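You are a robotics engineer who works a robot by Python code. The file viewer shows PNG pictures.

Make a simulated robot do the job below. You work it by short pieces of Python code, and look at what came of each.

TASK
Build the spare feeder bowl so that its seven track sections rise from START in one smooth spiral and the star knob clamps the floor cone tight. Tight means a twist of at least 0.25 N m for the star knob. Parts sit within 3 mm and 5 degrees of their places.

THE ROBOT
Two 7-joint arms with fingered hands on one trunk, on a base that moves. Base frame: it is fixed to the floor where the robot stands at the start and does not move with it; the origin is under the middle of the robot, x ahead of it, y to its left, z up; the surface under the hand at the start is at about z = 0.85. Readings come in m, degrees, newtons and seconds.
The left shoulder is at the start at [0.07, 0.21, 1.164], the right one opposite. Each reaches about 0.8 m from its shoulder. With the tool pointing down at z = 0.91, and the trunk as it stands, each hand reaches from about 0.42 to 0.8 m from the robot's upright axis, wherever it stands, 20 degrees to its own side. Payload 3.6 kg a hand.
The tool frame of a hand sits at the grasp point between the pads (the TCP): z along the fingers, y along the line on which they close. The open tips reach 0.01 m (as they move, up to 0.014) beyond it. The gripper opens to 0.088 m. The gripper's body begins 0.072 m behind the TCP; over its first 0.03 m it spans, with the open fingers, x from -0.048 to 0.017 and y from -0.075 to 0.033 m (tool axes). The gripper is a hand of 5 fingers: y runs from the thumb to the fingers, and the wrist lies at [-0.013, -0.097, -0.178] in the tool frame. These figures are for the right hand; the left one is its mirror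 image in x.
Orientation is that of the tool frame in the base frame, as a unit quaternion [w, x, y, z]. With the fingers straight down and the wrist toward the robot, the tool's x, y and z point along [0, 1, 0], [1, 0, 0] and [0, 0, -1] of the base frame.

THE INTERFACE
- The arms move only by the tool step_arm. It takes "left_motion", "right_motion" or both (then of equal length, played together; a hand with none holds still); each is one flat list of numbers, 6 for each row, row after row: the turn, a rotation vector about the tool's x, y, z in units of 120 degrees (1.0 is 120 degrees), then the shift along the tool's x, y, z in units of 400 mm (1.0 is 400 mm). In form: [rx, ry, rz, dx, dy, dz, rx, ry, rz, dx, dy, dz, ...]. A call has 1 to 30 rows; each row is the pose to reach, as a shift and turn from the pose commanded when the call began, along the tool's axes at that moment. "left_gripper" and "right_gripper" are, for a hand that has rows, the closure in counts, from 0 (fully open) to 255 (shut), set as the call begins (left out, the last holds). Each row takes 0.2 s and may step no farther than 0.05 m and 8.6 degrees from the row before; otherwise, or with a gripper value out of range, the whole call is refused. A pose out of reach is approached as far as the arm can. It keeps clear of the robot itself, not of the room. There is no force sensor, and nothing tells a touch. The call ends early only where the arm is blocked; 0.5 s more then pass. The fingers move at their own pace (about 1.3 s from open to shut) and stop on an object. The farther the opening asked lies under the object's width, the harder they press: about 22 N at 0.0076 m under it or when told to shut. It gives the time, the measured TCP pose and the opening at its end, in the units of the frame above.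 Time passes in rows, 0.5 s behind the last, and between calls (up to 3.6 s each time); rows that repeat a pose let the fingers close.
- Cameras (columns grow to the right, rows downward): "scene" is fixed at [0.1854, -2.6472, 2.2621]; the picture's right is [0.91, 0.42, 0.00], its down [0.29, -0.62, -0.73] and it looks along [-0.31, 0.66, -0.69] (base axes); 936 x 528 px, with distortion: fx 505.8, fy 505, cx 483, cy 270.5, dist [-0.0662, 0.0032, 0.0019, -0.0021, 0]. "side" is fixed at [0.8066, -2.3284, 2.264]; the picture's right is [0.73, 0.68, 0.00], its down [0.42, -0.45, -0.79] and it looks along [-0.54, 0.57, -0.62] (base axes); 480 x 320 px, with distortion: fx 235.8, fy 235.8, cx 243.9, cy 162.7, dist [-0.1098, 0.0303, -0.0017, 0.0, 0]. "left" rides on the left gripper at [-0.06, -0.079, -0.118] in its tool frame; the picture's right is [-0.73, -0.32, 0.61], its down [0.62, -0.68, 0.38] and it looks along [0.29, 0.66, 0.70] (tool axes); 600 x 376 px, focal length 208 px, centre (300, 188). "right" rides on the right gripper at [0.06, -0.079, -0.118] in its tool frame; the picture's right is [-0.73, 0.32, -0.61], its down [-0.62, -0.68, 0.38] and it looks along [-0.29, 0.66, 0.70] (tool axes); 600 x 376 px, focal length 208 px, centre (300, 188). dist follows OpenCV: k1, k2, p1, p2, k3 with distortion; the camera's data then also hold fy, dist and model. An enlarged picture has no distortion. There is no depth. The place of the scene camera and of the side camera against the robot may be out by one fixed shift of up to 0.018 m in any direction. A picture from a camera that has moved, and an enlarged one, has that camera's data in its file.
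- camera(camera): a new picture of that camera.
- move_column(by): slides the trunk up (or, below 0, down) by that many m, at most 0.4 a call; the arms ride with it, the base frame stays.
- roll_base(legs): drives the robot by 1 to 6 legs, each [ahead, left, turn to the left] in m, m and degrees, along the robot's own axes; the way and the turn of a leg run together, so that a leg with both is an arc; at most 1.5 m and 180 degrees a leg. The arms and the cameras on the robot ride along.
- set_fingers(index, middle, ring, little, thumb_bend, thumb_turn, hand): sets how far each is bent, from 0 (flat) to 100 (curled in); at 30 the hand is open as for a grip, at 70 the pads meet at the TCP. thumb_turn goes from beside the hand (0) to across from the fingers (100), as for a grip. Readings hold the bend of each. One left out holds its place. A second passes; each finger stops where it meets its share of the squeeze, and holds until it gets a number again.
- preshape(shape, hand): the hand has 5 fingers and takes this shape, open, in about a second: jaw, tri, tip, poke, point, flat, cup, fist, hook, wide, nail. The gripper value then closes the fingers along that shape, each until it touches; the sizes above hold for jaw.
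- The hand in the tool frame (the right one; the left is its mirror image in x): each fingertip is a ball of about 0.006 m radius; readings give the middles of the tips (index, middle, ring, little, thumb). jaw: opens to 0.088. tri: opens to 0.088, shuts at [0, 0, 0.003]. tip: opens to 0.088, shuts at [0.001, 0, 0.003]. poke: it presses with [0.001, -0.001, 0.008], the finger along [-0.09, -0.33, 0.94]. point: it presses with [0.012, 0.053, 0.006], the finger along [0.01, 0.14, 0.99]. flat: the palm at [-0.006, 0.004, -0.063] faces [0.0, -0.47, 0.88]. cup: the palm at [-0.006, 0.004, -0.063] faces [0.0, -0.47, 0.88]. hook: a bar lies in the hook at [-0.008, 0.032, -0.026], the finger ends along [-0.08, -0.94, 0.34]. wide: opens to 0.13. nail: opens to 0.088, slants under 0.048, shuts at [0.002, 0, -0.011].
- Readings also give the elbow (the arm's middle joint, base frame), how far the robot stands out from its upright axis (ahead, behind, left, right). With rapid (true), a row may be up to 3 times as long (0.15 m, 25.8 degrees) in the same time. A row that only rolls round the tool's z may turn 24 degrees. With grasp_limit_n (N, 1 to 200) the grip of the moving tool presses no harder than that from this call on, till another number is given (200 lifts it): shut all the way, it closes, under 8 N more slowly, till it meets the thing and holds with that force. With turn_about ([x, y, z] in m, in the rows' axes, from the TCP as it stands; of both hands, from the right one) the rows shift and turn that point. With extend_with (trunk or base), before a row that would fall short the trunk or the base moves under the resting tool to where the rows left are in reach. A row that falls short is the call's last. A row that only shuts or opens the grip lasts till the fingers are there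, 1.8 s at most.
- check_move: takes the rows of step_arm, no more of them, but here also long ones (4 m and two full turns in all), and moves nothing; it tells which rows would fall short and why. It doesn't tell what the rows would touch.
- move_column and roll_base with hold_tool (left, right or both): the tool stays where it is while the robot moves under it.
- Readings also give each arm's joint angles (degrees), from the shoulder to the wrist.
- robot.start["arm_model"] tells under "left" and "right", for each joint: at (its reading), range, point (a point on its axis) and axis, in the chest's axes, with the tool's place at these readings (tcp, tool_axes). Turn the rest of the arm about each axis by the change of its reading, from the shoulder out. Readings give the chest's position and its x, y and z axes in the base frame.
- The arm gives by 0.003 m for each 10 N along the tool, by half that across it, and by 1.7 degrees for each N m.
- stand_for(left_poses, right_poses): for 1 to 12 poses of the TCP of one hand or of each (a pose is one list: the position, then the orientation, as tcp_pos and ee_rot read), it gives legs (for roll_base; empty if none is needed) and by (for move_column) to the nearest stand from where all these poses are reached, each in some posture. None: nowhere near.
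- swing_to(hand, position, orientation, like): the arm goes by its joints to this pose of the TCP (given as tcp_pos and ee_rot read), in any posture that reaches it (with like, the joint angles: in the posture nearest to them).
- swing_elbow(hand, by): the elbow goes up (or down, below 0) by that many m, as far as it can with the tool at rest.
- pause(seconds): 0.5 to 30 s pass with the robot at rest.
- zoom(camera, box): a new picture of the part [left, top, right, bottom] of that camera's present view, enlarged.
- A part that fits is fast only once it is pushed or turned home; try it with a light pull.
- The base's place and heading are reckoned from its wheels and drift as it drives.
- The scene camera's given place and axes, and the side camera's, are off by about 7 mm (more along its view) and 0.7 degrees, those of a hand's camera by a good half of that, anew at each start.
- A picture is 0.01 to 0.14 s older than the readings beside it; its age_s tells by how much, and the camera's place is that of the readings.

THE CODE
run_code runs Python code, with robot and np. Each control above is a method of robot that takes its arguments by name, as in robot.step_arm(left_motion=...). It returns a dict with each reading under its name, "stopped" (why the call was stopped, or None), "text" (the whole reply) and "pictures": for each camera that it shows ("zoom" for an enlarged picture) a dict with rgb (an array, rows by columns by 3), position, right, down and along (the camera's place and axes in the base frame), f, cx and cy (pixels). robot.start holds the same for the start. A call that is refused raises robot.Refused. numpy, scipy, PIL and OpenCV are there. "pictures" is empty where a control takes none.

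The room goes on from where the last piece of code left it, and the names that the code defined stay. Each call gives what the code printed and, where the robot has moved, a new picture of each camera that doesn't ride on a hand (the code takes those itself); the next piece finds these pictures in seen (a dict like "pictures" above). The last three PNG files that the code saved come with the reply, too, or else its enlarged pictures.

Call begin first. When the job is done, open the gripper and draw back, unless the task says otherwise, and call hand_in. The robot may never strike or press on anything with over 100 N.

Request:
begin()

```text
The code runs in /workdir/runs/start0.
clock: 0.0
left_tcp_pos: [0.6065, 0.2113, 1.1526]
left_ee_rot: [-0.001, 0.707, 0.707, 0.0]
left_grip_width: 0.088
left_shape: jaw
left_bend: [30.0, 30.0, 30.0, 30.0, 30.0, 97.0]
left_fingertips: [[-0.0061, 0.0488, 0.0017], [0.0096, 0.0492, 0.0029], [0.0232, 0.0499, 0.0004], [0.0357, 0.0481, -0.0175], [-0.0004, -0.0506, 0.0012]]
left_joint angles: [115.8, 44.4, -97.0, 88.8, 82.0, -75.0, 46.0]
left_elbow: [0.2854, 0.4031, 1.2638]
right_tcp_pos: [0.4071, -0.0594, 1.1472]
right_ee_rot: [0.0, 0.707, 0.707, -0.001]
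right_grip_width: 0.0876
right_shape: jaw
right_bend: [30.0, 30.0, 30.0, 30.0, 30.0, 97.0]
right_fingertips: [[0.0042, 0.0496, 0.0021], [-0.0088, 0.0502, 0.0035], [-0.0231, 0.0502, 0.0], [-0.036, 0.0481, -0.0161], [-0.0004, -0.0497, 0.0018]]
right_joint angles: [134.9, 34.6, -100.9, 127.5, -88.9, 80.9, -87.8]
right_elbow: [0.2623, -0.3626, 1.3475]
trunk travel left (down, up): [-0.7, 0.24]
robot x, y, heading: [0.0002, -0.0003, 0.1]
stands out: [0.671, 0.267, 0.474, 0.425]
chest position: [0.0042, 0.0001, 1.1645]
chest axes: [[1.0, 0.0, -0.0028], [0.0, 1.0, -0.0004], [0.0028, 0.0004, 1.0]]
at 0 s; pictures: scene, side
```

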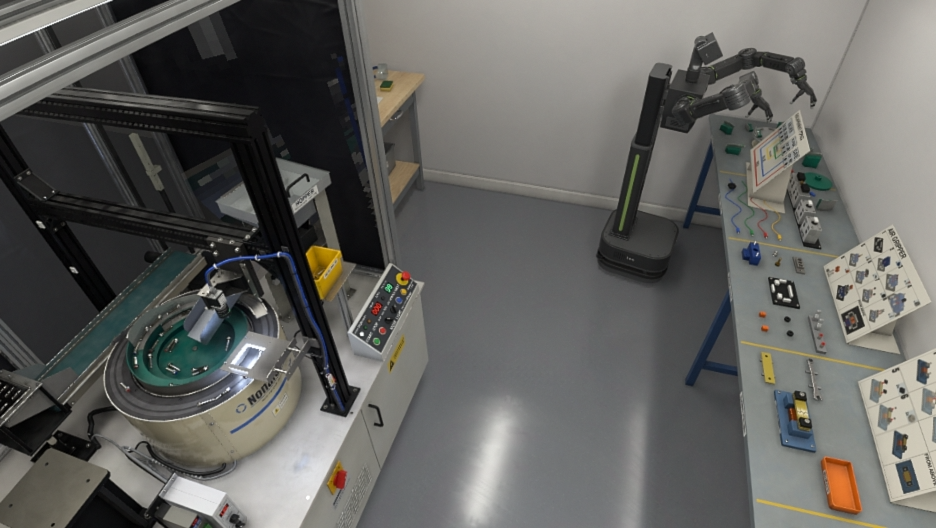

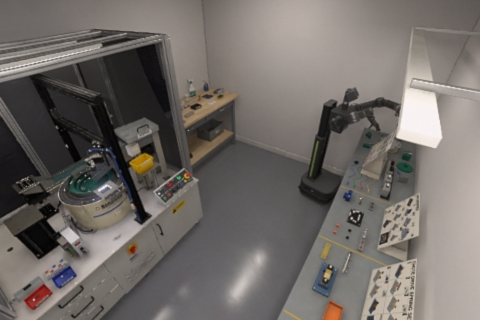

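```python
from PIL import Image
import json
def save(p,name):
    Image.fromarray(p['rgb']).save(name)
r=robot.camera(camera='left'); pl=r['pictures']['left']; save(pl,'l.png')
r=robot.camera(camera='right'); pr=r['pictures']['right']; save(pr,'r.png')
r=robot.zoom(camera='scene',box=[690,90,860,230]); save(r['pictures']['zoom'],'z.png')
print(r['text'])
print({k:v for k,v in pl.items() if k!='rgb'})
print(robot.start['arm_model'])
print(robot.start.keys())
```

```text
3.49 times; it has an f, cx and cy of its own
{'position': array([0.5286, 0.1498, 1.2718]), 'right': array([-0.3247, -0.7261, -0.6061]), 'down': array([-0.6817,  0.6238, -0.3823]), 'along': array([ 0.6556,  0.2889, -0.6976]), 'f': 207.5, 'cx': 300.0, 'cy': 188.0, 'age_s': 0.037}
{'left': {'at': [115.85, 44.41, -97.04, 88.8, 82.02, -75.01, 45.96], 'range': [[-66.0, 170.0], [-23.0, 147.0], [-147.0, 147.0], [2.0, 144.0], [-164.0, 164.0], [-81.0, 81.0], [-172.0, 172.0]], 'point': [[0.0667, 0.1419, 0.0004], [0.0667, 0.2098, 0.0004], [0.1258, 0.2742, 0.0293], [0.2834, 0.4038, 0.1023], [0.3661, 0.3599, 0.13], [0.503, 0.2224, 0.1697], [0.5363, 0.2224, 0.1259]], 'axis': [[0.0, -1.0, -0.0004], [-0.4385, -0.0004, 0.8987], [-0.642, -0.6997, -0.3135], [0.3581, 0.0879, -0.9295], [-0.6912, 0.6943, -0.2006], [-0.5719, -0.6952, -0.4354], [-0.6055, -0.0004, 0.7959]], 'slides': [False, False, False, False, False, False, False], 'tcp': [0.6007, 0.2099, -0.0077], 'tool_axes': [[-0.0002, 1.0, 0.0003], [1.0, 0.0002, 0.0046], [0.0046, 0.0003, -1.0]]}, 'right': {'at': [134.87, 34.62, -100.94, 127.54, -88.85, 80.91, -87.79], 'range': [[-66.0, 170.0], [-23.0, 147.0], [-147.0, 147.0], [2.0, 144.0], [-164.0, 164.0], [-81.0, 81.0], [-172.0, 172.0]], 'point': [[0.0667, -0.1429, 0.0003], [0.0667, -0.2108, 0.0002], [0.1203, -0.2631, 0.0538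], [0.2605, -0.3616, 0.1864], [0.2894, -0.2685, 0.1907], [0.3022, -0.073, 0.1614], [0.3355, -0.073, 0.1176]], 'axis': [[0.0, -1.0, -0.0004], [0.7075, 0.0003, -0.7067], [0.5816, -0.5684, 0.582], [-0.6184, 0.1558, 0.7702], [0.0647, 0.9869, -0.1477], [-0.7954, -0.0384, -0.6049], [0.6053, 0.0013, -0.796]], 'slides': [False, False, False, False, False, False, False], 'tcp': [0.3998, -0.0602, -0.016], 'tool_axes': [[-0.0007, 1.0, 0.0011], [1.0, 0.0007, 0.0044], [0.0044, 0.0011, -1.0]]}}
dict_keys(['stopped', 'text', 'clock', 'left_tcp_pos', 'left_ee_rot', 'left_grip_width', 'left_shape', 'left_bend', 'left_fingertips', 'left_joint angles', 'left_elbow', 'right_tcp_pos', 'right_ee_rot', 'right_grip_width', 'right_shape', 'right_bend', 'right_fingertips', 'right_joint angles', 'right_elbow', 'trunk travel left (down, up)', 'robot x, y, heading', 'stands out', 'chest position', 'chest axes', 'pictures', 'arm_model'])
at 0 s; pictures: l.png, r.png, z.png
```

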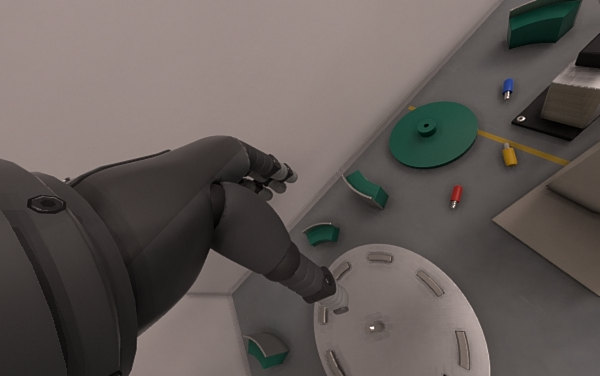

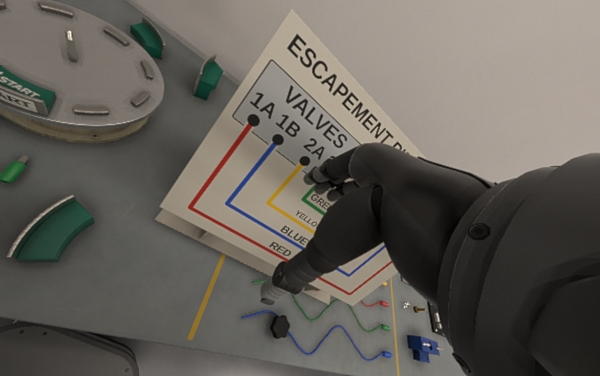

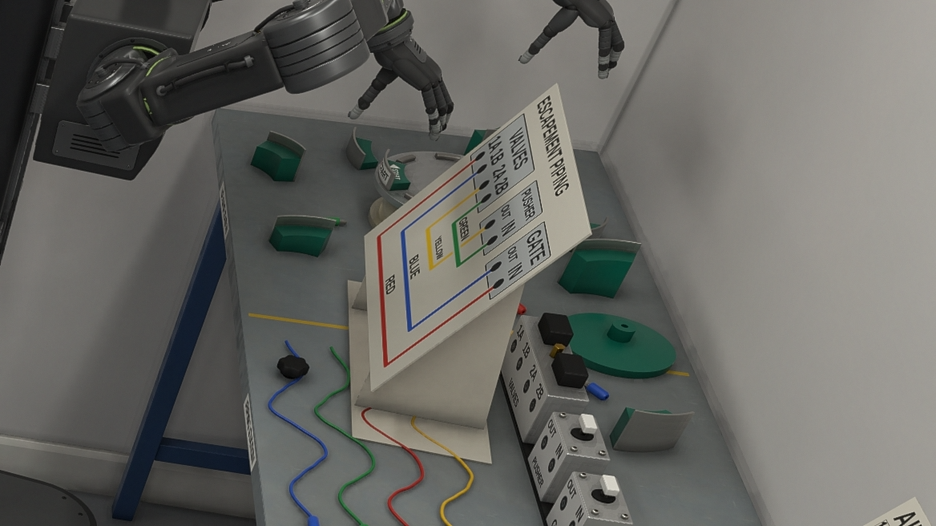

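```python
r=robot.zoom(camera='scene',box=[700,105,850,190]); save(r['pictures']['zoom'],'z1.png'); z1=r['pictures']['zoom']
r=robot.zoom(camera='side',box=[330,110,440,210]); save(r['pictures']['zoom'],'z2.png'); z2=r['pictures']['zoom']
r=robot.zoom(camera='left',box=[220,150,520,376]); save(r['pictures']['zoom'],'z3.png'); z3=r['pictures']['zoom']
print({k:v for k,v in z3.items() if k!='rgb'})
```

```text
{'position': array([0.5286, 0.1498, 1.2718]), 'right': array([-0.3247, -0.7261, -0.6061]), 'down': array([-0.6817,  0.6238, -0.3823]), 'along': array([ 0.6556,  0.2889, -0.6976]), 'f': 345.2, 'cx': 183.5, 'cy': 63.2, 'age_s': 0.037}
at 0 s; pictures: z1.png, z2.png, z3.png
```

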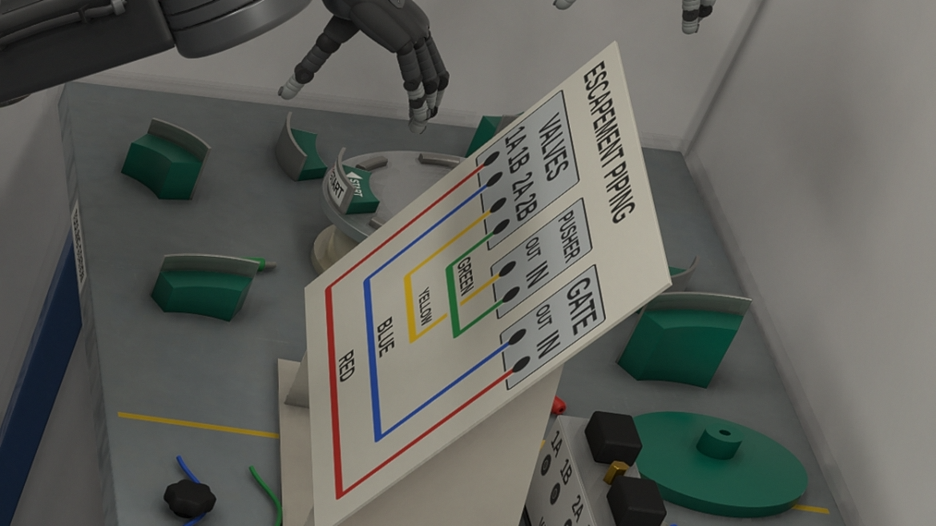

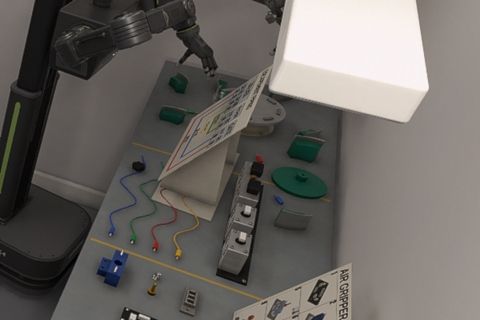

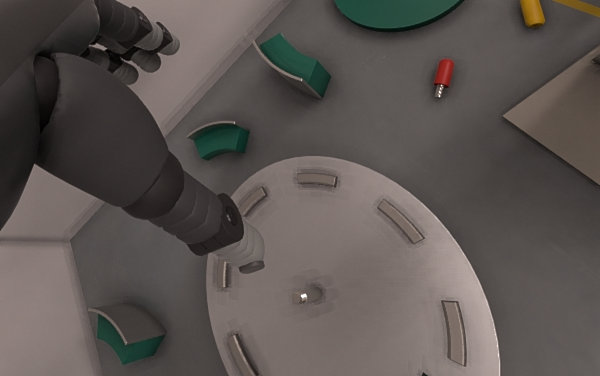

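```python
from scipy.spatial.transform import Rotation as Rot, Slerp
import cv2, time
np.set_printoptions(precision=4,suppress=True,linewidth=160)
S={}
def upd(r):
    for k,v in r.items():
        if k not in('pictures','text'): S[k]=v
    return r
upd(robot.start)
def q2R(q): return Rot.from_quat([q[1],q[2],q[3],q[0]]).as_matrix()
def R2q(R):
    x,y,z,w=Rot.from_matrix(R).as_quat(); return [float(w),float(x),float(y),float(z)]
def pose(h): return np.array(S[h+'_tcp_pos'],float), q2R(S[h+'_ee_rot'])
def Rz(d): return Rot.from_euler('z',d,degrees=True).as_matrix()
def Rx(d): return Rot.from_euler('x',d,degrees=True).as_matrix()
def Ry(d): return Rot.from_euler('y',d,degrees=True).as_matrix()
DOWN=np.array([[0,1,0],[1,0,0],[0,0,-1.]]).T
def ray(p,u,v):
    d=np.array(p['along'])+np.array(p['right'])*(u-p['cx'])/p['f']+np.array(p['down'])*(v-p['cy'])/p.get('fy',p['f'])
    return np.array(p['position'],float),d/np.linalg.norm(d)
def onz(p,u,v,z):
    o,d=ray(p,u,v); return o+d*(z-o[2])/d[2]
def proj(p,X):
    X=np.asarray(X,float); d=X-np.array(p['position'])
    z=d@np.array(p['along'])
    return np.stack([p['cx']+p['f']*(d@np.array(p['right']))/z,p['cy']+p.get('fy',p['f'])*(d@np.array(p['down']))/z],-1)
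def tri(obs):
    A=np.zeros((3,3));b=np.zeros(3)
    for p,u,v in obs:
        o,d=ray(p,u,v);M=np.eye(3)-np.outer(d,d);A+=M;b+=M@o
    X=np.linalg.solve(A,b)
    return X,[np.round(proj(p,X)-[u,v],1) for p,u,v in obs]
print('stud',tri([(pl,372,327),(pr,68,31)]))
print('stud base',tri([(pl,379,326),(pr,74,58)]))
for n,(u,v) in dict(cone=(434,137),a=(366,190),b=(322,236),c=(267,350),d=(540,25),red=(456,197)).items(): print(n,onz(pl,u,v,0.86))
for n,(u,v) in dict(a=(147,40),b=(207,78),c=(55,235),knob=(280,327),green=(14,170),signbl=(160,207),).items(): print(n,onz(pr,u,v,0.86))
for n,(u,v) in dict(a=(165,175),b=(205,295),c=(300,160),d=(680,350),knob=(190,500),cone=(715,470),c1=(65,85),c2=(685,150)).items(): print(n,onz(z1,u,v,0.86))
r=robot.camera(camera='left'); print(r.keys()); print(r['text'])
print(robot.start['text'])
```

```text
stud (array([0.5499, 0.2712, 0.9661]), [array([-0.7,  1.9]), array([2.5, 1.3])])
stud base (array([0.5524, 0.277 , 0.9185]), [array([ 0.2, -0.3]), array([-0.5, -0.2])])
cone [0.7825 0.0119 0.86  ]
a [0.78   0.1793 0.86  ]
b [0.7531 0.3223 0.86  ]
c [0.6087 0.5578 0.86  ]
d [ 0.8344 -0.2405  0.86  ]
red [0.663  0.0689 0.86  ]
a [0.7454 0.321  0.86  ]
b [0.7864 0.1942 0.86  ]
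c [0.3592 0.116  0.86  ]
knob [ 0.3942 -0.2528  0.86  ]
green [0.3995 0.2072 0.86  ]
signbl [0.4598 0.0519 0.86  ]
a [0.3508 0.4189 0.86  ]
b [0.4096 0.1787 0.86  ]
c [0.4744 0.5127 0.86  ]
d [0.8232 0.2601 0.86  ]
knob [ 0.429  -0.2019  0.86  ]
cone [0.8471 0.0462 0.86  ]
c1 [0.2331 0.5882 0.86  ]
c2 [0.8363 0.7064 0.86  ]
dict_keys(['stopped', 'text', 'taken', 'pictures'])
taken
clock: 0.0
left_tcp_pos: [0.6065, 0.2113, 1.1526]
left_ee_rot: [-0.001, 0.707, 0.707, 0.0]
left_grip_width: 0.088
left_shape: jaw
left_bend: [30.0, 30.0, 30.0, 30.0, 30.0, 97.0]
left_fingertips: [[-0.0061, 0.0488, 0.0017], [0.0096, 0.0492, 0.0029], [0.0232, 0.0499, 0.0004], [0.0357, 0.0481, -0.0175], [-0.0004, -0.0506, 0.0012]]
left_joint angles: [115.8, 44.4, -97.0, 88.8, 82.0, -75.0, 46.0]
left_elbow: [0.2854, 0.4031, 1.2638]
right_tcp_pos: [0.4071, -0.0594, 1.1472]
right_ee_rot: [0.0, 0.707, 0.707, -0.001]
right_grip_width: 0.0876
right_shape: jaw
right_bend: [30.0, 30.0, 30.0, 30.0, 30.0, 97.0]
right_fingertips: [[0.0042, 0.0496, 0.0021], [-0.0088, 0.0502, 0.0035], [-0.0231, 0.0502, 0.0], [-0.036, 0.0481, -0.0161], [-0.0004, -0.0497, 0.0018]]
right_joint angles: [134.9, 34.6, -100.9, 127.5, -88.9, 80.9, -87.8]
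right_elbow: [0.2623, -0.3626, 1.3475]
trunk travel left (down, up): [-0.7, 0.24]
robot x, y, heading: [0.0002, -0.0003, 0.1]
stands out: [0.671, 0.267, 0.474, 0.425]
chest position: [0.0042, 0.0001, 1.1645]
chest axes: [[1.0, 0.0, -0.0028], [0.0, 1.0, -0.0004], [0.0028, 0.0004, 1.0]]
at 0 s; pictures: none, as the robot has not moved
```

```python
CMD={h:pose(h) for h in('left','right')}
def sync(h=None):
    for k in ([h] if h else ['left','right']): CMD[k]=pose(k)
def mkrows(h,way,step=0.04,ang=7.0,start=None):
    p0,R0=start or CMD[h]; rows=[]; pa,Ra=p0,R0
    for (pb,Rb) in way:
        pb=np.asarray(pb,float)
        rv=Rot.from_matrix(Ra.T@Rb).as_rotvec()
        n=max(1,int(np.ceil(max(np.linalg.norm(pb-pa)/step,np.degrees(np.linalg.norm(rv))/ang)-1e-6)))
        for i in range(1,n+1):
            t=i/n; rows.append((pa+(pb-pa)*t,Ra@Rot.from_rotvec(rv*t).as_matrix()))
        pa,Ra=pb,Rb
    return rows
def enc(rows,p0,R0):
    out=[]
    for p,R in rows:
        out+=list(np.degrees(Rot.from_matrix(R0.T@R).as_rotvec())/120)+list(R0.T@(p-p0)/0.4)
    return [float(x) for x in out]
def err(h):
    p,R=pose(h);pc,Rc=CMD[h]
    return p-pc,np.degrees(Rot.from_matrix(R@Rc.T).as_rotvec())
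def go(h,way,step=0.04,ang=7.0,grip=None,hold=0,verbose=True,**kw):
    if isinstance(way,tuple): way=[way]
    rows=mkrows(h,way,step,ang); rows+= [rows[-1]]*hold
    while rows:
        # keep each call under 150 deg of turn
        n=0
        while n<min(30,len(rows)) and np.degrees(Rot.from_matrix(CMD[h][1].T@rows[n][1]).magnitude())<115 and np.abs(CMD[h][1].T@(rows[n][0]-CMD[h][0])).max()<0.395: n+=1
        part,rows=rows[:n],rows[n:]
        a={h+'_motion':enc(part,*CMD[h])}
        if grip is not None: a[h+'_gripper']=int(grip)
        r=upd(robot.step_arm(**a,**kw)); CMD[h]=part[-1]
        e,er=err(h)
        if r['stopped'] or np.linalg.norm(e)>0.012 or np.linalg.norm(er)>5:
            print('!!',r['stopped'],e,er); print(r['text']); sync(h); return False
    if verbose: print(h,'at',pose(h)[0],'err mm',np.round(e*1000,1),'deg',np.round(er,1),'w',S[h+'_grip_width'],'J',S[h+'_joint angles'])
    return True
def chk(h,way,step=0.1,ang=20):
    if isinstance(way,tuple): way=[way]
    r=robot.check_move(**{h+'_motion':enc(mkrows(h,way,step,ang),*CMD[h])}); print(r['text']); return r
CAM={}
for h,p in(('left',pl),('right',pr)):
    t,R=pose(h); CAM[h]=(R.T@(p['position']-t),R.T@np.stack([p['right'],p['down'],p['along']],1))
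print(CAM)
PICS={}
def shot(h,name=None,box=None):
    p=(robot.camera(camera=h)['pictures'][h] if box is None else robot.zoom(camera=h,box=list(box))['pictures']['zoom'])
    if name: PICS[name]=p; save(p,name+'.png')
    return p
def campose(h,R,target,dist):
    c,Rc=CAM[h]; a=R@Rc[:,2]
    return np.asarray(target)-a*dist-R@c,R
for tilt in(15,30,45):
    P=campose('left',Ry(tilt)@DOWN,[0.55,0.3,0.9],0.4);print(tilt,P[0],P[1]@CAM['left'][1][:,2]);chk('left',P)
```

```text
{'left': (array([-0.0613, -0.0781, -0.1192]), array([[-0.727 ,  0.6233,  0.2879],
       [-0.3238, -0.6812,  0.6566],
       [ 0.6055,  0.3841,  0.6971]])), 'right': (array([ 0.0602, -0.0798, -0.1163]), array([[-0.7273, -0.623 , -0.2881],
       [ 0.3236, -0.6814,  0.6565],
       [-0.6052,  0.3842,  0.6971]]))}
15 [0.413  0.2462 1.102 ] [ 0.4538  0.2879 -0.8433]
every row is in reach
left fingertips at the last pose, as now bent (base frame): [[0.459, 0.24, 1.088], [0.46, 0.254, 1.087], [0.461, 0.268, 1.09], [0.463, 0.281, 1.106], [0.364, 0.245, 1.114]]
30 [0.47   0.2462 1.1305] [ 0.2201  0.2879 -0.932 ]
every row is in reach
left fingertips at the last pose, as now bent (base frame): [[0.511, 0.24, 1.105], [0.511, 0.254, 1.104], [0.513, 0.268, 1.106], [0.519, 0.281, 1.121], [0.425, 0.245, 1.155]]
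45 [0.5324 0.2462 1.1434] [-0.0286  0.2879 -0.9572]
left hand would fall short: row 3 (row 3: joint 3, 6 at its end (1 is at the shoulder); short by 0.019 m and 10.0 degrees; the last pose is in reach with the trunk moved by 0.1 m; with extend_with the robot looks for a place from which the rows are in reach)
left fingertips at the last pose, as now bent (base frame): [[0.565, 0.24, 1.108], [0.565, 0.254, 1.107], [0.567, 0.268, 1.109], [0.577, 0.281, 1.121], [0.496, 0.245, 1.179]]
at 0 s; pictures: scene, side
```

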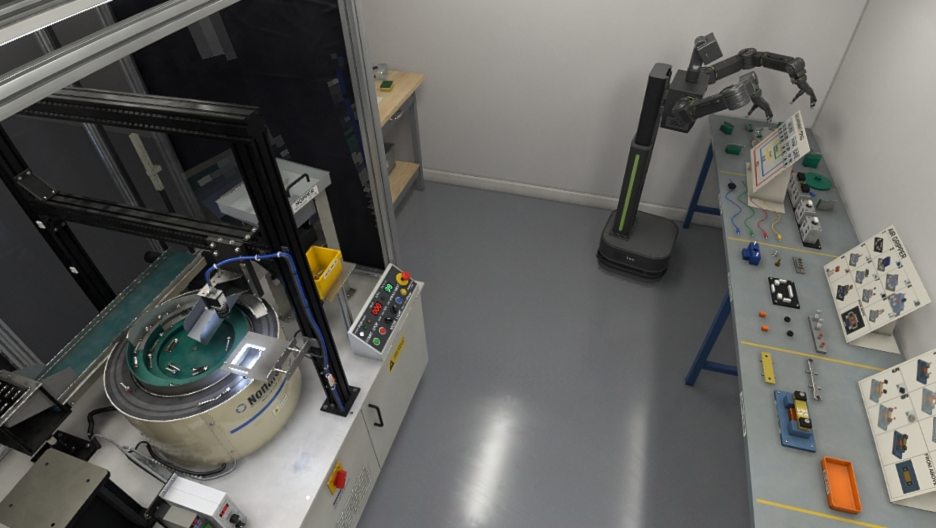

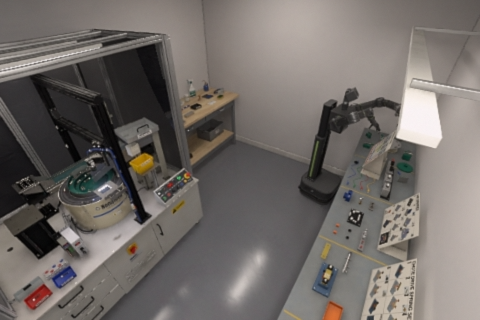

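```python
print('sign top',tri([(pr,292,10),(z1,615,42)]), tri([(pr,160,207),(z1,305,289)]))
r=upd(robot.move_column(by=0.1)); sync(); print(r['text'])
P=campose('left',Ry(30)@DOWN,[0.55,0.28,0.9],0.4)
go('left',P)
shot('left','a1')
upd(robot.preshape(shape='flat',hand='left'))
shot('left','a2')
upd(robot.preshape(shape='fist',hand='left'))
shot('left','a3')
```

```text
sign top (array([0.625 , 0.0721, 1.1856]), [array([  5.9, -19.2]), array([-13.6,  20.1])]) (array([0.4553, 0.0433, 0.9444]), [array([ 11.2, -13. ]), array([-27.5,   2.6])])
clock: 1.9
left_tcp_pos: [0.6072, 0.2101, 1.251]
left_ee_rot: [0.0, 0.707, 0.707, -0.001]
left_grip_width: 0.088
left_shape: jaw
left_bend: [30.0, 30.0, 30.0, 30.0, 30.0, 97.0]
left_fingertips: [[-0.0061, 0.0488, 0.0017], [0.0096, 0.0492, 0.0029], [0.0232, 0.0499, 0.0004], [0.0357, 0.0481, -0.0175], [-0.0004, -0.0506, 0.0012]]
left_joint angles: [115.9, 44.4, -97.1, 88.8, 82.2, -75.0, 46.0]
left_elbow: [0.2871, 0.4022, 1.3649]
right_tcp_pos: [0.4066, -0.06, 1.2461]
right_ee_rot: [-0.001, 0.707, 0.707, -0.001]
right_grip_width: 0.0876
right_shape: jaw
right_bend: [30.0, 30.0, 30.0, 30.0, 30.0, 97.0]
right_fingertips: [[0.0042, 0.0496, 0.0021], [-0.0088, 0.0502, 0.0035], [-0.0231, 0.0502, 0.0], [-0.036, 0.0481, -0.0161], [-0.0004, -0.0497, 0.0018]]
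right_joint angles: [134.8, 34.7, -100.9, 127.5, -88.8, 81.0, -87.9]
right_elbow: [0.2644, -0.361, 1.4474]
trunk travel left (down, up): [-0.8, 0.14]
robot x, y, heading: [0.0002, -0.0003, 0.1]
stands out: [0.672, 0.267, 0.474, 0.425]
chest position: [0.0042, 0.0001, 1.2634]
chest axes: [[1.0, 0.0, -0.0031], [0.0, 1.0, -0.0005], [0.0031, 0.0005, 1.0]]
left at [0.4691 0.2267 1.1333] err mm [-0.9  0.5  2.8] deg [ 0.1 -0.2 -0.1] w 0.088 J [124.1, 50.9, -121.4, 105.7, 103.5, -76.5, 48.5]
at 6 s; pictures: scene, side, a1.png, a2.png, a3.png
```

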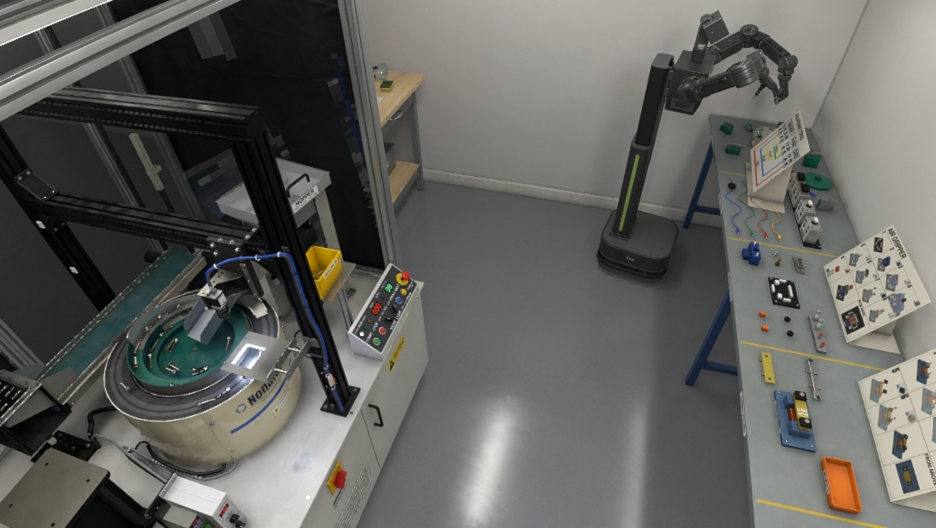

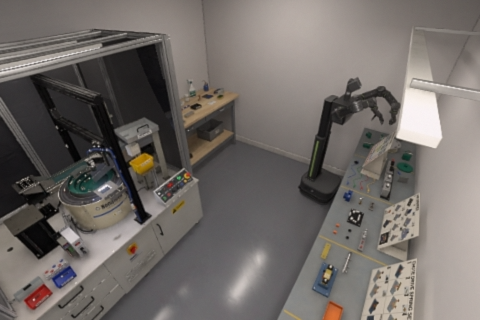

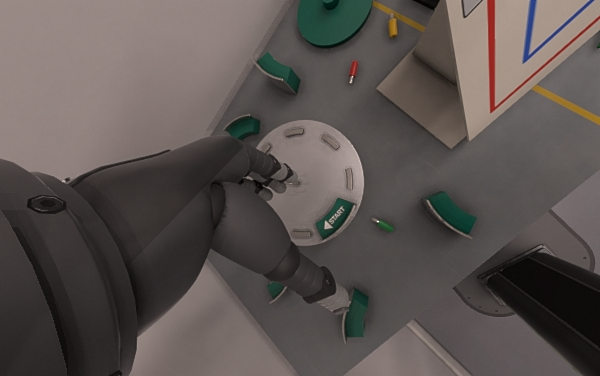

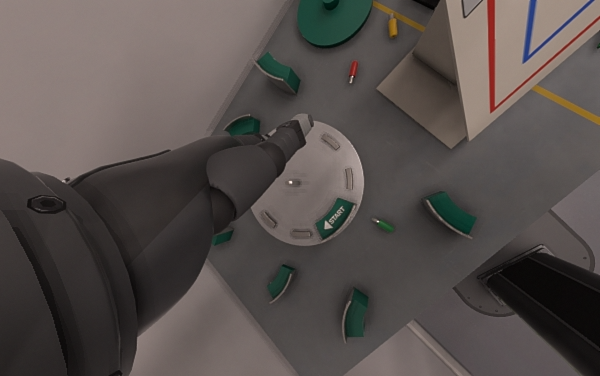

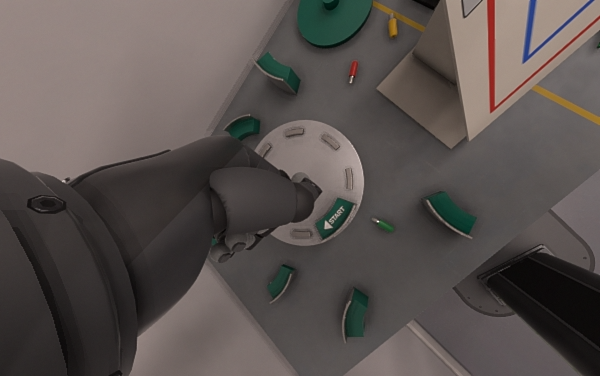

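```python
upd(robot.preshape(shape='flat',hand='left'))
def zoomat(h,X,name,w=150,base=None):
    p=base or shot(h)
    u,v=proj(p,X); hh=w*376/600
    u=np.clip(u,w/2,600-w/2); v=np.clip(v,hh/2,376-hh/2)
    return shot(h,name,[int(u-w/2),int(v-hh/2),int(u+w/2),int(v+hh/2)])
def look(h,R,target,dist,uv=(380,230)):
    c,Rc=CAM[h]; d=np.array([(uv[0]-300)/207.5,(uv[1]-188)/207.5,1]); d/=np.linalg.norm(d)
    return np.asarray(target)-R@Rc@d*dist-R@c,R
P=look('left',Ry(15)@DOWN,[0.55,0.275,0.92],0.30,(390,220)); print(P[0])
go('left',P)
shot('left','b1')
zoomat('left',[0.55,0.275,0.92],'b2',300)
zoomat('left',[0.48,0.275,0.93],'b3',130)
```

```text
[0.5582 0.3176 1.0819]
left at [0.5561 0.3163 1.0855] err mm [-2.1 -1.3  3.6] deg [-0.2 -0.1 -0.1] w 0.0 J [114.5, 57.3, -121.1, 93.4, 89.6, -60.8, 35.7]
at 8 s; pictures: scene, side, b1.png, b2.png, b3.png
```

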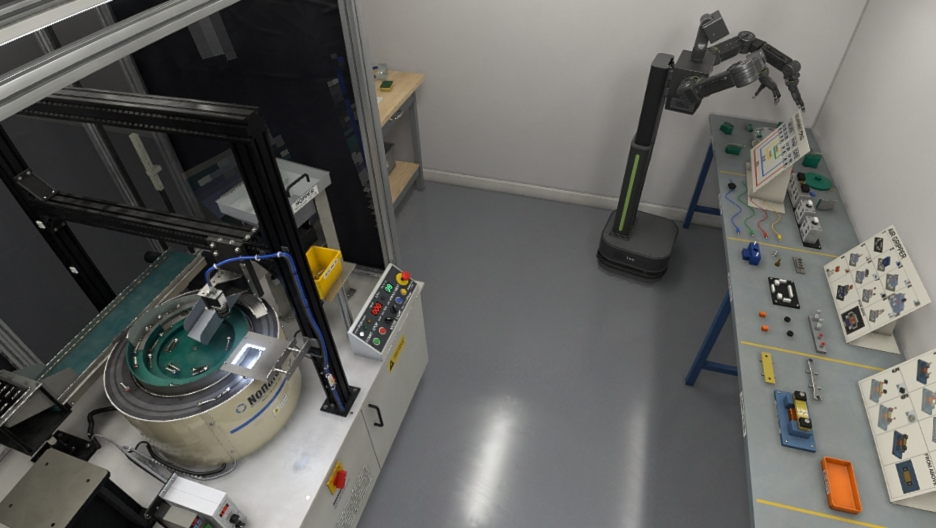

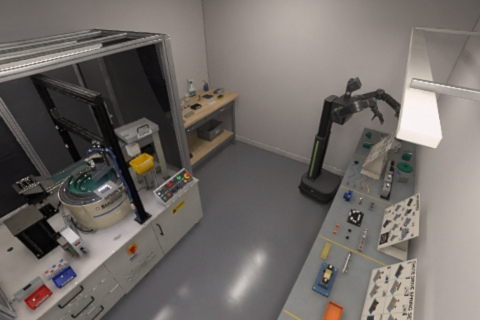

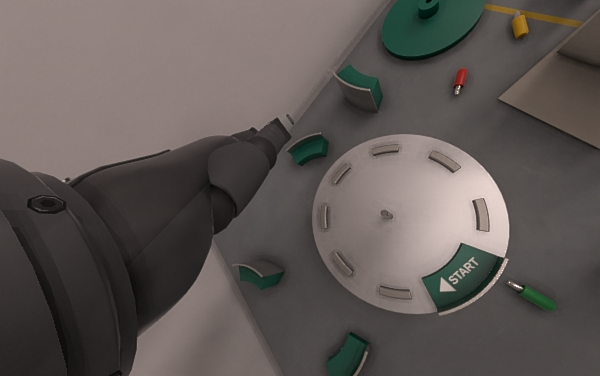

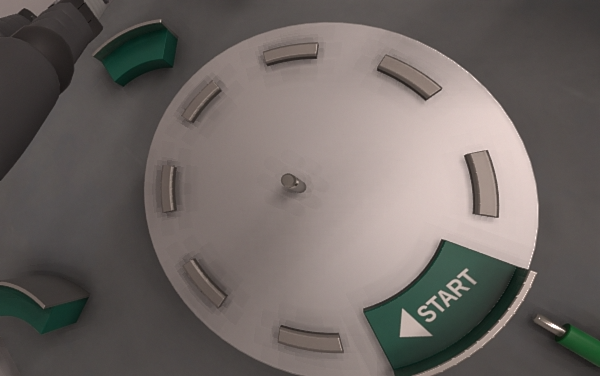

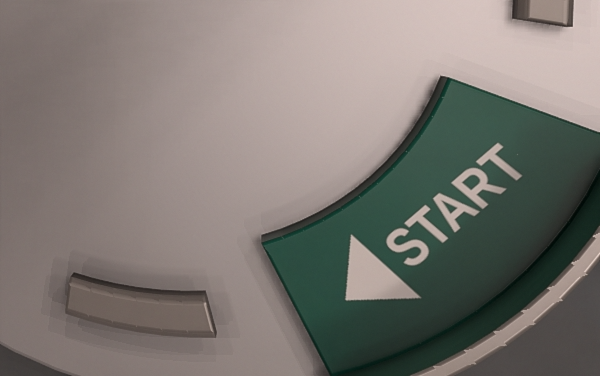

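```python
def mosaic(h,box,k=4,name=None):
    # box in the plain picture; returns a picture k times as fine
    l,t,r_,b=[int(x) for x in box]; W,H=600//k,376//k
    l=max(l,0);t=max(t,0);r_=min(r_,600);b=min(b,376)
    f=207.5*k; cx=(300-l)*k; cy=(188-t)*k
    out=np.zeros(((b-t)*k,(r_-l)*k,3),np.uint8)
    nx=int(np.ceil((r_-l)/W-1e-9)); ny=int(np.ceil((b-t)/H-1e-9))
    for j in range(ny):
        for i in range(nx):
            x0=min(l+i*W,600-W); y0=min(t+j*H,376-H)
            p=robot.zoom(camera=h,box=[x0,y0,x0+W,y0+H])['pictures']['zoom']
            s=f/p['f']
            M=np.array([[s,0,cx-s*p['cx']+0.5*(s-1)],[0,s,cy-s*p['cy']+0.5*(s-1)]])
            w=cv2.warpAffine(p['rgb'],M,out.shape[1::-1],flags=cv2.INTER_LINEAR,borderMode=cv2.BORDER_REPLICATE)
            m=cv2.warpAffine(np.full(p['rgb'].shape[:2],255,np.uint8),M,out.shape[1::-1],flags=cv2.INTER_NEAREST)>0
            out[m]=w[m]
    q=dict(p); q.update(rgb=out,f=f,cx=cx,cy=cy,hand=h,tool=pose(h))
    if name: PICS[name]=q; save(q,name+'.png')
    return q
t=time.time()
m=mosaic('left',[220,40,520,376],4,'m1'); print(time.time()-t, m['rgb'].shape)
print({k:v for k,v in PICS['b3'].items() if k!='rgb'},PICS['b3']['rgb'].shape)
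```

```text
5.040454149246216 (1344, 1200, 3)
{'position': array([0.5111, 0.2579, 1.2189]), 'right': array([-0.4712, -0.7253, -0.502 ]), 'down': array([-0.7564,  0.625 , -0.1931]), 'along': array([ 0.4538,  0.2888, -0.8431]), 'f': 951.4, 'cx': -296.1, 'cy': -174.2, 'age_s': 0.034} (376, 600, 3)
at 8 s; pictures: m1.png
```

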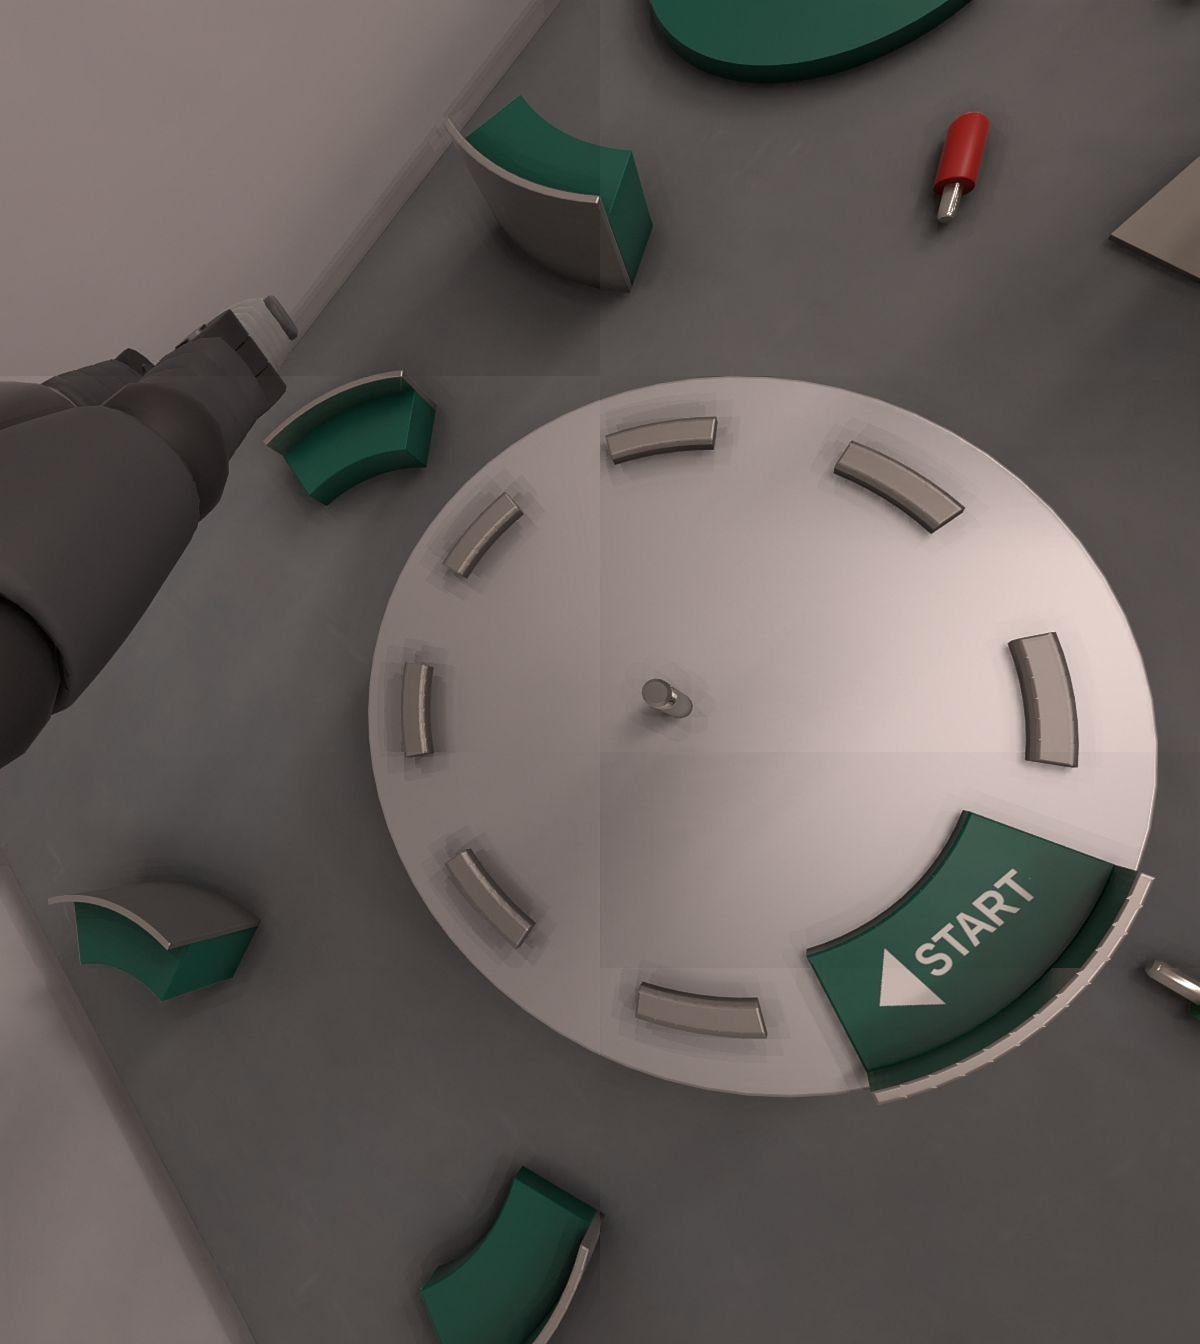

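```python
def boxof(h,X,rad,pad=6):
    t,R=pose(h); c,Rc=CAM[h]; A=R@Rc
    p=dict(position=t+R@c,right=A[:,0],down=A[:,1],along=A[:,2],f=207.5,cx=300,cy=188)
    pts=np.array([np.array(X)+[rad*np.cos(a),rad*np.sin(a),dz] for a in np.linspace(0,6.28,16) for dz in(-0.01,0.06)])
    uv=proj(p,pts); return [uv[:,0].min()-pad,uv[:,1].min()-pad,uv[:,0].max()+pad,uv[:,1].max()+pad]
C0=[0.552,0.277,0.92]
sync()
P=look('left',Rz(-50)@DOWN,C0,0.32,(380,220)); print(P[0])
r=chk('left',P)
P2=look('left',Rz(40)@DOWN,C0,0.32,(380,220)); print(P2[0])
r=chk('left',P2)
P3=look('left',Rz(0)@DOWN,C0,0.32,(340,150)); print(P3[0])
r=chk('left',P3)
print('sign base corner',tri([(pl,493,221),(PICS['a2'],377,89),(PICS['b1'],498,99)]))
print('sign front corner',tri([(pr,160,207),(PICS['a2'],469,140)]))
print('table corner',onz(PICS['a2'],412,320,0.85), onz(pl,232,294,0.85))
```

```text
[0.5446 0.3335 1.0933]
every row is in reach
left fingertips at the last pose, as now bent (base frame): [[0.59, 0.267, 1.113], [0.61, 0.273, 1.109], [0.62, 0.29, 1.112], [0.621, 0.316, 1.123], [0.551, 0.276, 1.132]]
[0.4955 0.2696 1.0933]
every row is in reach
left fingertips at the last pose, as now bent (base frame): [[0.565, 0.316, 1.113], [0.559, 0.335, 1.109], [0.541, 0.345, 1.112], [0.515, 0.347, 1.123], [0.555, 0.276, 1.132]]
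[0.4077 0.3279 1.0307]
every row is in reach
left fingertips at the last pose, as now bent (base frame): [[0.49, 0.32, 1.051], [0.498, 0.339, 1.047], [0.491, 0.358, 1.05], [0.472, 0.376, 1.061], [0.457, 0.296, 1.07]]
sign base corner (array([0.6071, 0.0606, 0.8563]), [array([-1.6, -0.3]), array([0.7, 0.4]), array([ 0.7, -0.4])])
sign front corner (array([0.4394, 0.0431, 0.9249]), [array([ 0.9, -0.2]), array([-0.1,  0.8])])
table corner [0.2376 0.2804 0.85  ] [0.78   0.6635 0.85  ]
at 8 s; pictures: scene, side
```

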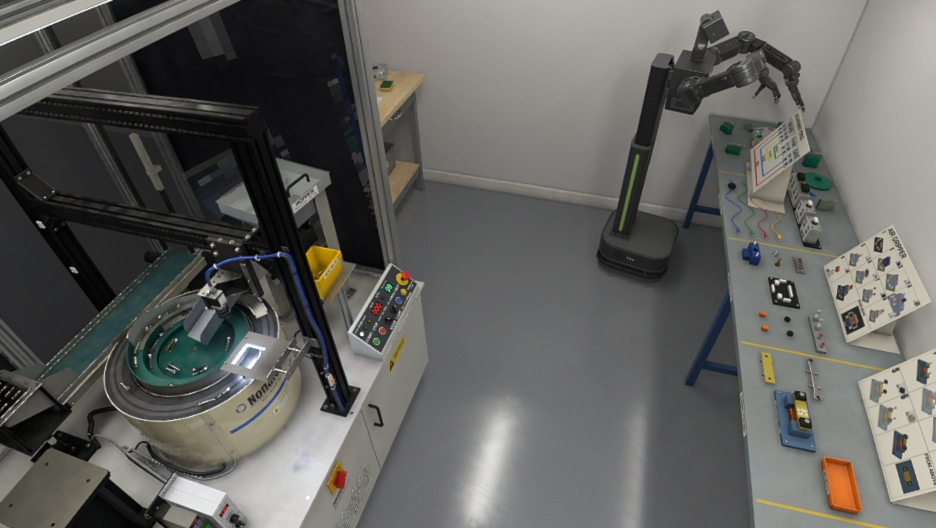

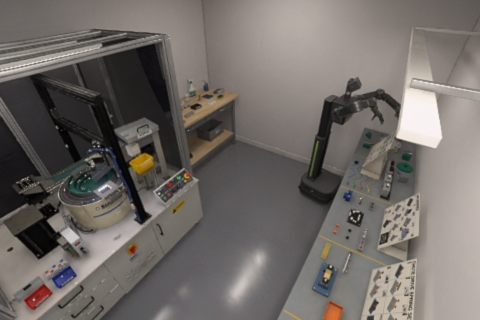

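```python
go('left',P); shot('left','c1'); mosaic('left',boxof('left',C0,0.11),4,'m2')
go('left',P2); shot('left','c2'); mosaic('left',boxof('left',C0,0.11),4,'m3')
go('left',P3); shot('left','c3'); mosaic('left',boxof('left',C0,0.11),4,'m4')
for n in('m2','m3','m4'): save(PICS[n],n+'.png')
```

```text
left at [0.5464 0.3358 1.0925] err mm [ 1.8  2.3 -0.8] deg [ 0.2 -0.3 -0. ] w 0.0 J [103.3, 68.7, -106.6, 89.2, 116.3, -54.6, -38.2]
left at [0.4967 0.2705 1.0929] err mm [ 1.2  0.9 -0.4] deg [ 0.1 -0.   0.2] w 0.0 J [123.1, 53.7, -128.1, 121.9, 64.3, -81.4, 109.0]
left at [0.4068 0.33   1.0287] err mm [-0.9  2.1 -2. ] deg [0.2 0.1 0.2] w 0.0 J [123.4, 94.3, -136.0, 136.0, 49.7, -58.1, 53.6]
at 16 s; pictures: scene, side, m2.png, m3.png, m4.png
```

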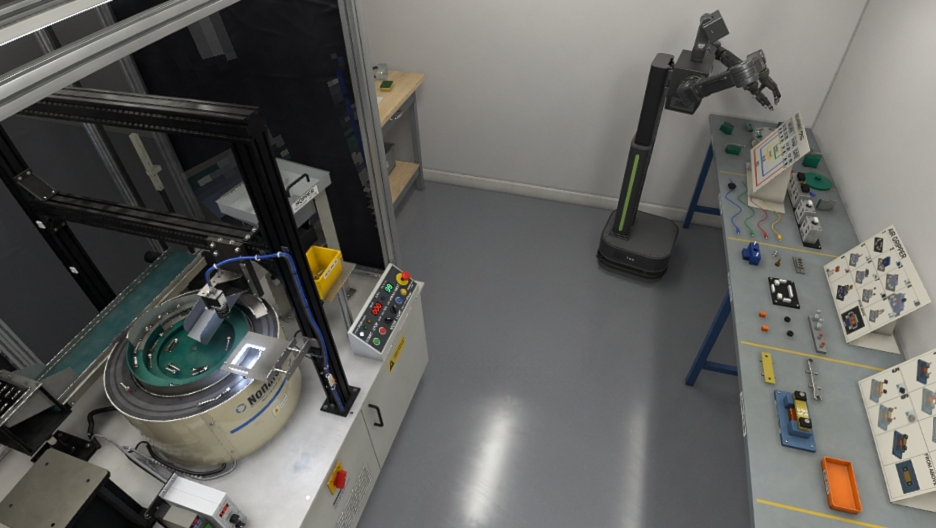

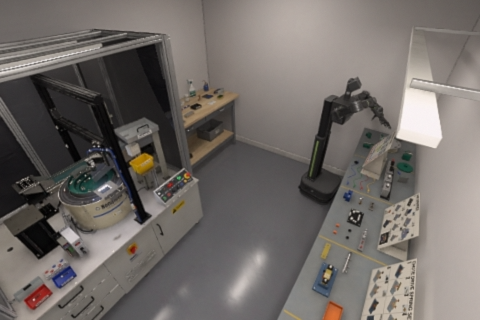

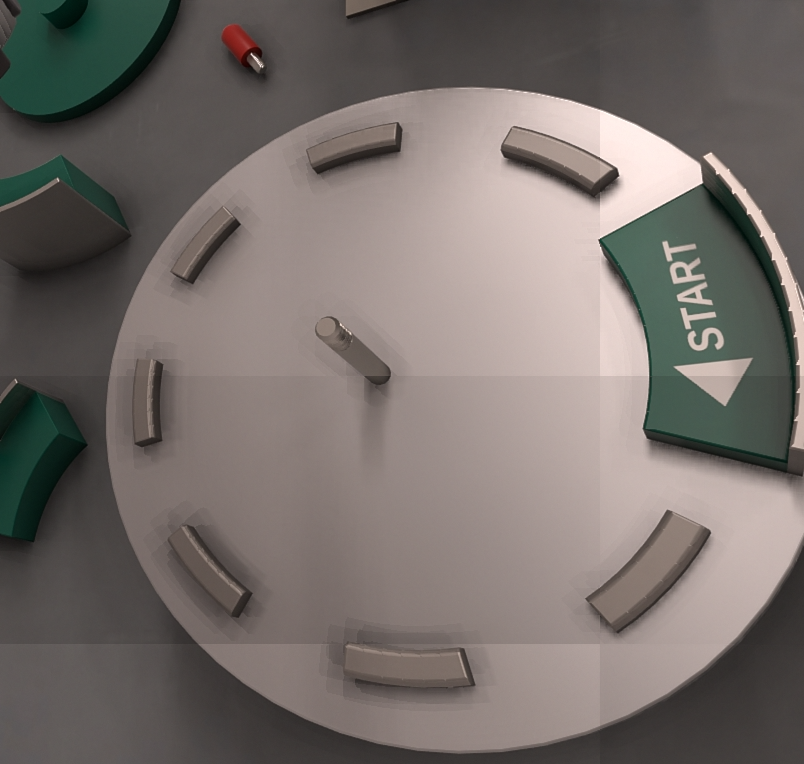

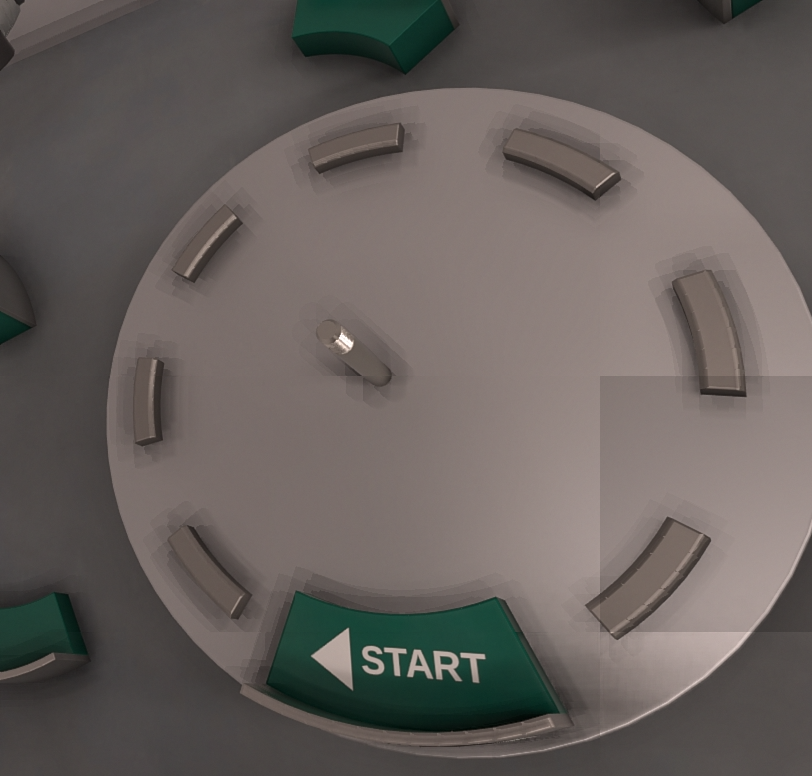

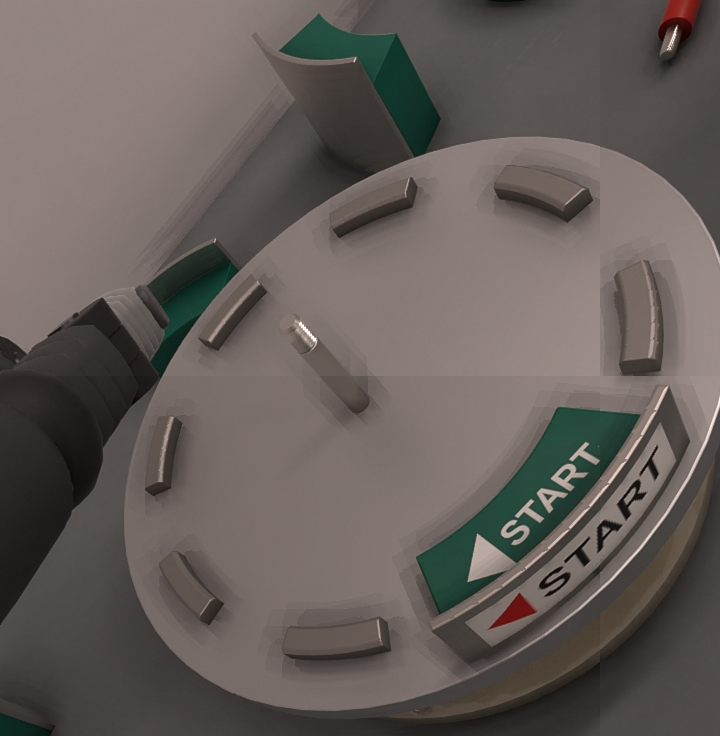

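```python
from scipy.optimize import least_squares
from scipy.ndimage import map_coordinates, gaussian_filter
OBS={'m1':dict(at=(880,1005),ai=(889,949),ao=(945,1003),st=(656,692),k1=(701,1013),k2=(488,898),k3=(416,709),k4=(482,534),k5=(661,437),k6=(898,485),k7=(1046,699)),
'm2':dict(at=(725,406),ai=(674,366),ao=(753,358),st=(326,327),k1=(653,574),k2=(406,665),k3=(204,571),k4=(145,400),k5=(201,242),k6=(354,141),k7=(558,153)),
'm3':dict(at=(311,655),ai=(349,627),ao=(353,691),st=(329,331),k1=(204,572),k2=(146,399),k3=(203,240),k4=(356,141),k5=(560,157),k6=(712,330),k7=(653,580)),
'm4':dict(at=(467,582),ai=(481,533),ao=(515,574),st=(290,325),k1=(334,635),k2=(186,584),k3=(160,452),k4=(229,309),k5=(372,200),k6=(540,183),k7=(638,311))}
def corr(p,x,d=None):
    A=np.stack([p['right'],p['down'],p['along']],1); U,_,Vt=np.linalg.svd(A); A=U@Vt
    pos=np.array(p['position'])+A@x[:3]; A=A@Rot.from_rotvec(x[3:6]).as_matrix()
    if d is not None: pos=pos+d[:3]; A=Rot.from_rotvec(d[3:6]).as_matrix()@A
    q=dict(p); q.update(position=pos,right=A[:,0],down=A[:,1],along=A[:,2]); return q
for k in OBS['m1']: print(k,tri([(PICS[n],*OBS[n][k]) for n in OBS]))
names=list(OBS)
def pts(g):
    cx,cy,zk,rk,a0=g[:5]; D={f'k{i}':np.array([cx+rk*np.cos(a0-i*np.pi/4),cy+rk*np.sin(a0-i*np.pi/4),zk]) for i in range(1,8)}
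    D['st']=np.array([cx,cy,g[5]]); D['at']=g[6:9];D['ai']=g[9:12];D['ao']=g[12:15]; return D
def res(x):
    D=pts(x[6:21]); o=[]
    for i,n in enumerate(names):
        d=x[21+6*i:27+6*i]; q=corr(PICS[n],x[:6],d)
        for k,uv in OBS[n].items(): o+=list((proj(q,D[k])-uv)/1.5)
        o+=list(d[:3]/0.0006)+list(d[3:]/0.002)
    o+=list(x[:3]/0.003)+list(x[3:6]/0.006)
    return np.array(o)
x0=np.r_[np.zeros(6),0.552,0.277,0.925,0.08,3.5,0.966,[0.47,0.27,0.93]*3,np.zeros(24)]
s=least_squares(res,x0,x_scale=0.001); print(s.cost,s.x[:6],s.x[6:21],np.degrees(s.x[10])); print(s.x[21:].reshape(-1,6))
print(np.sqrt(np.diag(np.linalg.inv(s.jac.T@s.jac)))[:12])
```

```text
at (array([0.458 , 0.2829, 0.9354]), [array([-2.6, -0.2]), array([-7.5, -0.8]), array([0.1, 6.3]), array([0.5, 0.1])])
ai (array([0.4684, 0.2719, 0.9352]), [array([-3.9, -1.5]), array([-6.1, -1.8]), array([1.2, 7.7]), array([-1.4,  1. ])])
ao (array([0.4517, 0.27  , 0.9343]), [array([-3.6,  1.1]), array([-6.3,  2.5]), array([-1.3,  5.4]), array([ 4.8, -3.8])])
st (array([0.5514, 0.2742, 0.9722]), [array([-1.7, -1.8]), array([-3.4, -0.5]), array([-0.6,  5.1]), array([ 0.6, -0. ])])
k1 (array([0.475 , 0.3265, 0.9291]), [array([-3.2,  1.7]), array([-10.1,  -6.9]), array([0.7, 4.6]), array([-0.3,  3.5])])
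k2 (array([0.5344, 0.3646, 0.9293]), [array([-2.3, -0.7]), array([-6.8, -3.3]), array([-1. ,  5.1]), array([1.4, 0.8])])
k3 (array([0.6039, 0.3505, 0.9291]), [array([-4.2, -1.4]), array([-3.1, -3.5]), array([0.7, 5.5]), array([0., 1.])])
k4 (array([0.642 , 0.2906, 0.9297]), [array([-3.2, -2.4]), array([-4. , -2.4]), array([-1.5,  6.8]), array([1.8, 0.6])])
k5 (array([0.6268, 0.2214, 0.9302]), [array([-1.1, -3.7]), array([-1.1, -1.5]), array([-0.9,  4.9]), array([-1.1,  2. ])])
k6 (array([0.5667, 0.1838, 0.9312]), [array([ 1.3, -3.6]), array([-4.2,  0.6]), array([-1.3,  7.7]), array([-0.6,  0.8])])
k7 (array([0.4987, 0.1982, 0.9293]), [array([ 3.6, -2.1]), array([-6.4,  0.7]), array([-3.5,  4.9]), array([1. , 1.7])])
51.03213318683397 [-0.0017  0.0002  0.0009 -0.0034  0.0022  0.006 ] [0.551  0.276  0.9279 0.0926 3.3188 0.9717 0.4577 0.285  0.9348 0.4679 0.274  0.9347 0.4513 0.2721 0.9339] 190.15257219731552
[[ 0.0002 -0.      0.0013 -0.0007 -0.0017 -0.0013]
 [ 0.0001 -0.0002 -0.0006  0.0002  0.0002 -0.0012]
 [-0.0001  0.0004 -0.0007 -0.0001  0.0007  0.0009]
 [-0.0002 -0.0002 -0.      0.0003  0.0014  0.0015]]
[0.0017 0.0013 0.0022 0.0036 0.0031 0.0038 0.0008 0.0008 0.0024 0.0006 0.0049 0.0024]
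at 16 s; pictures: none, as the robot has not moved
```

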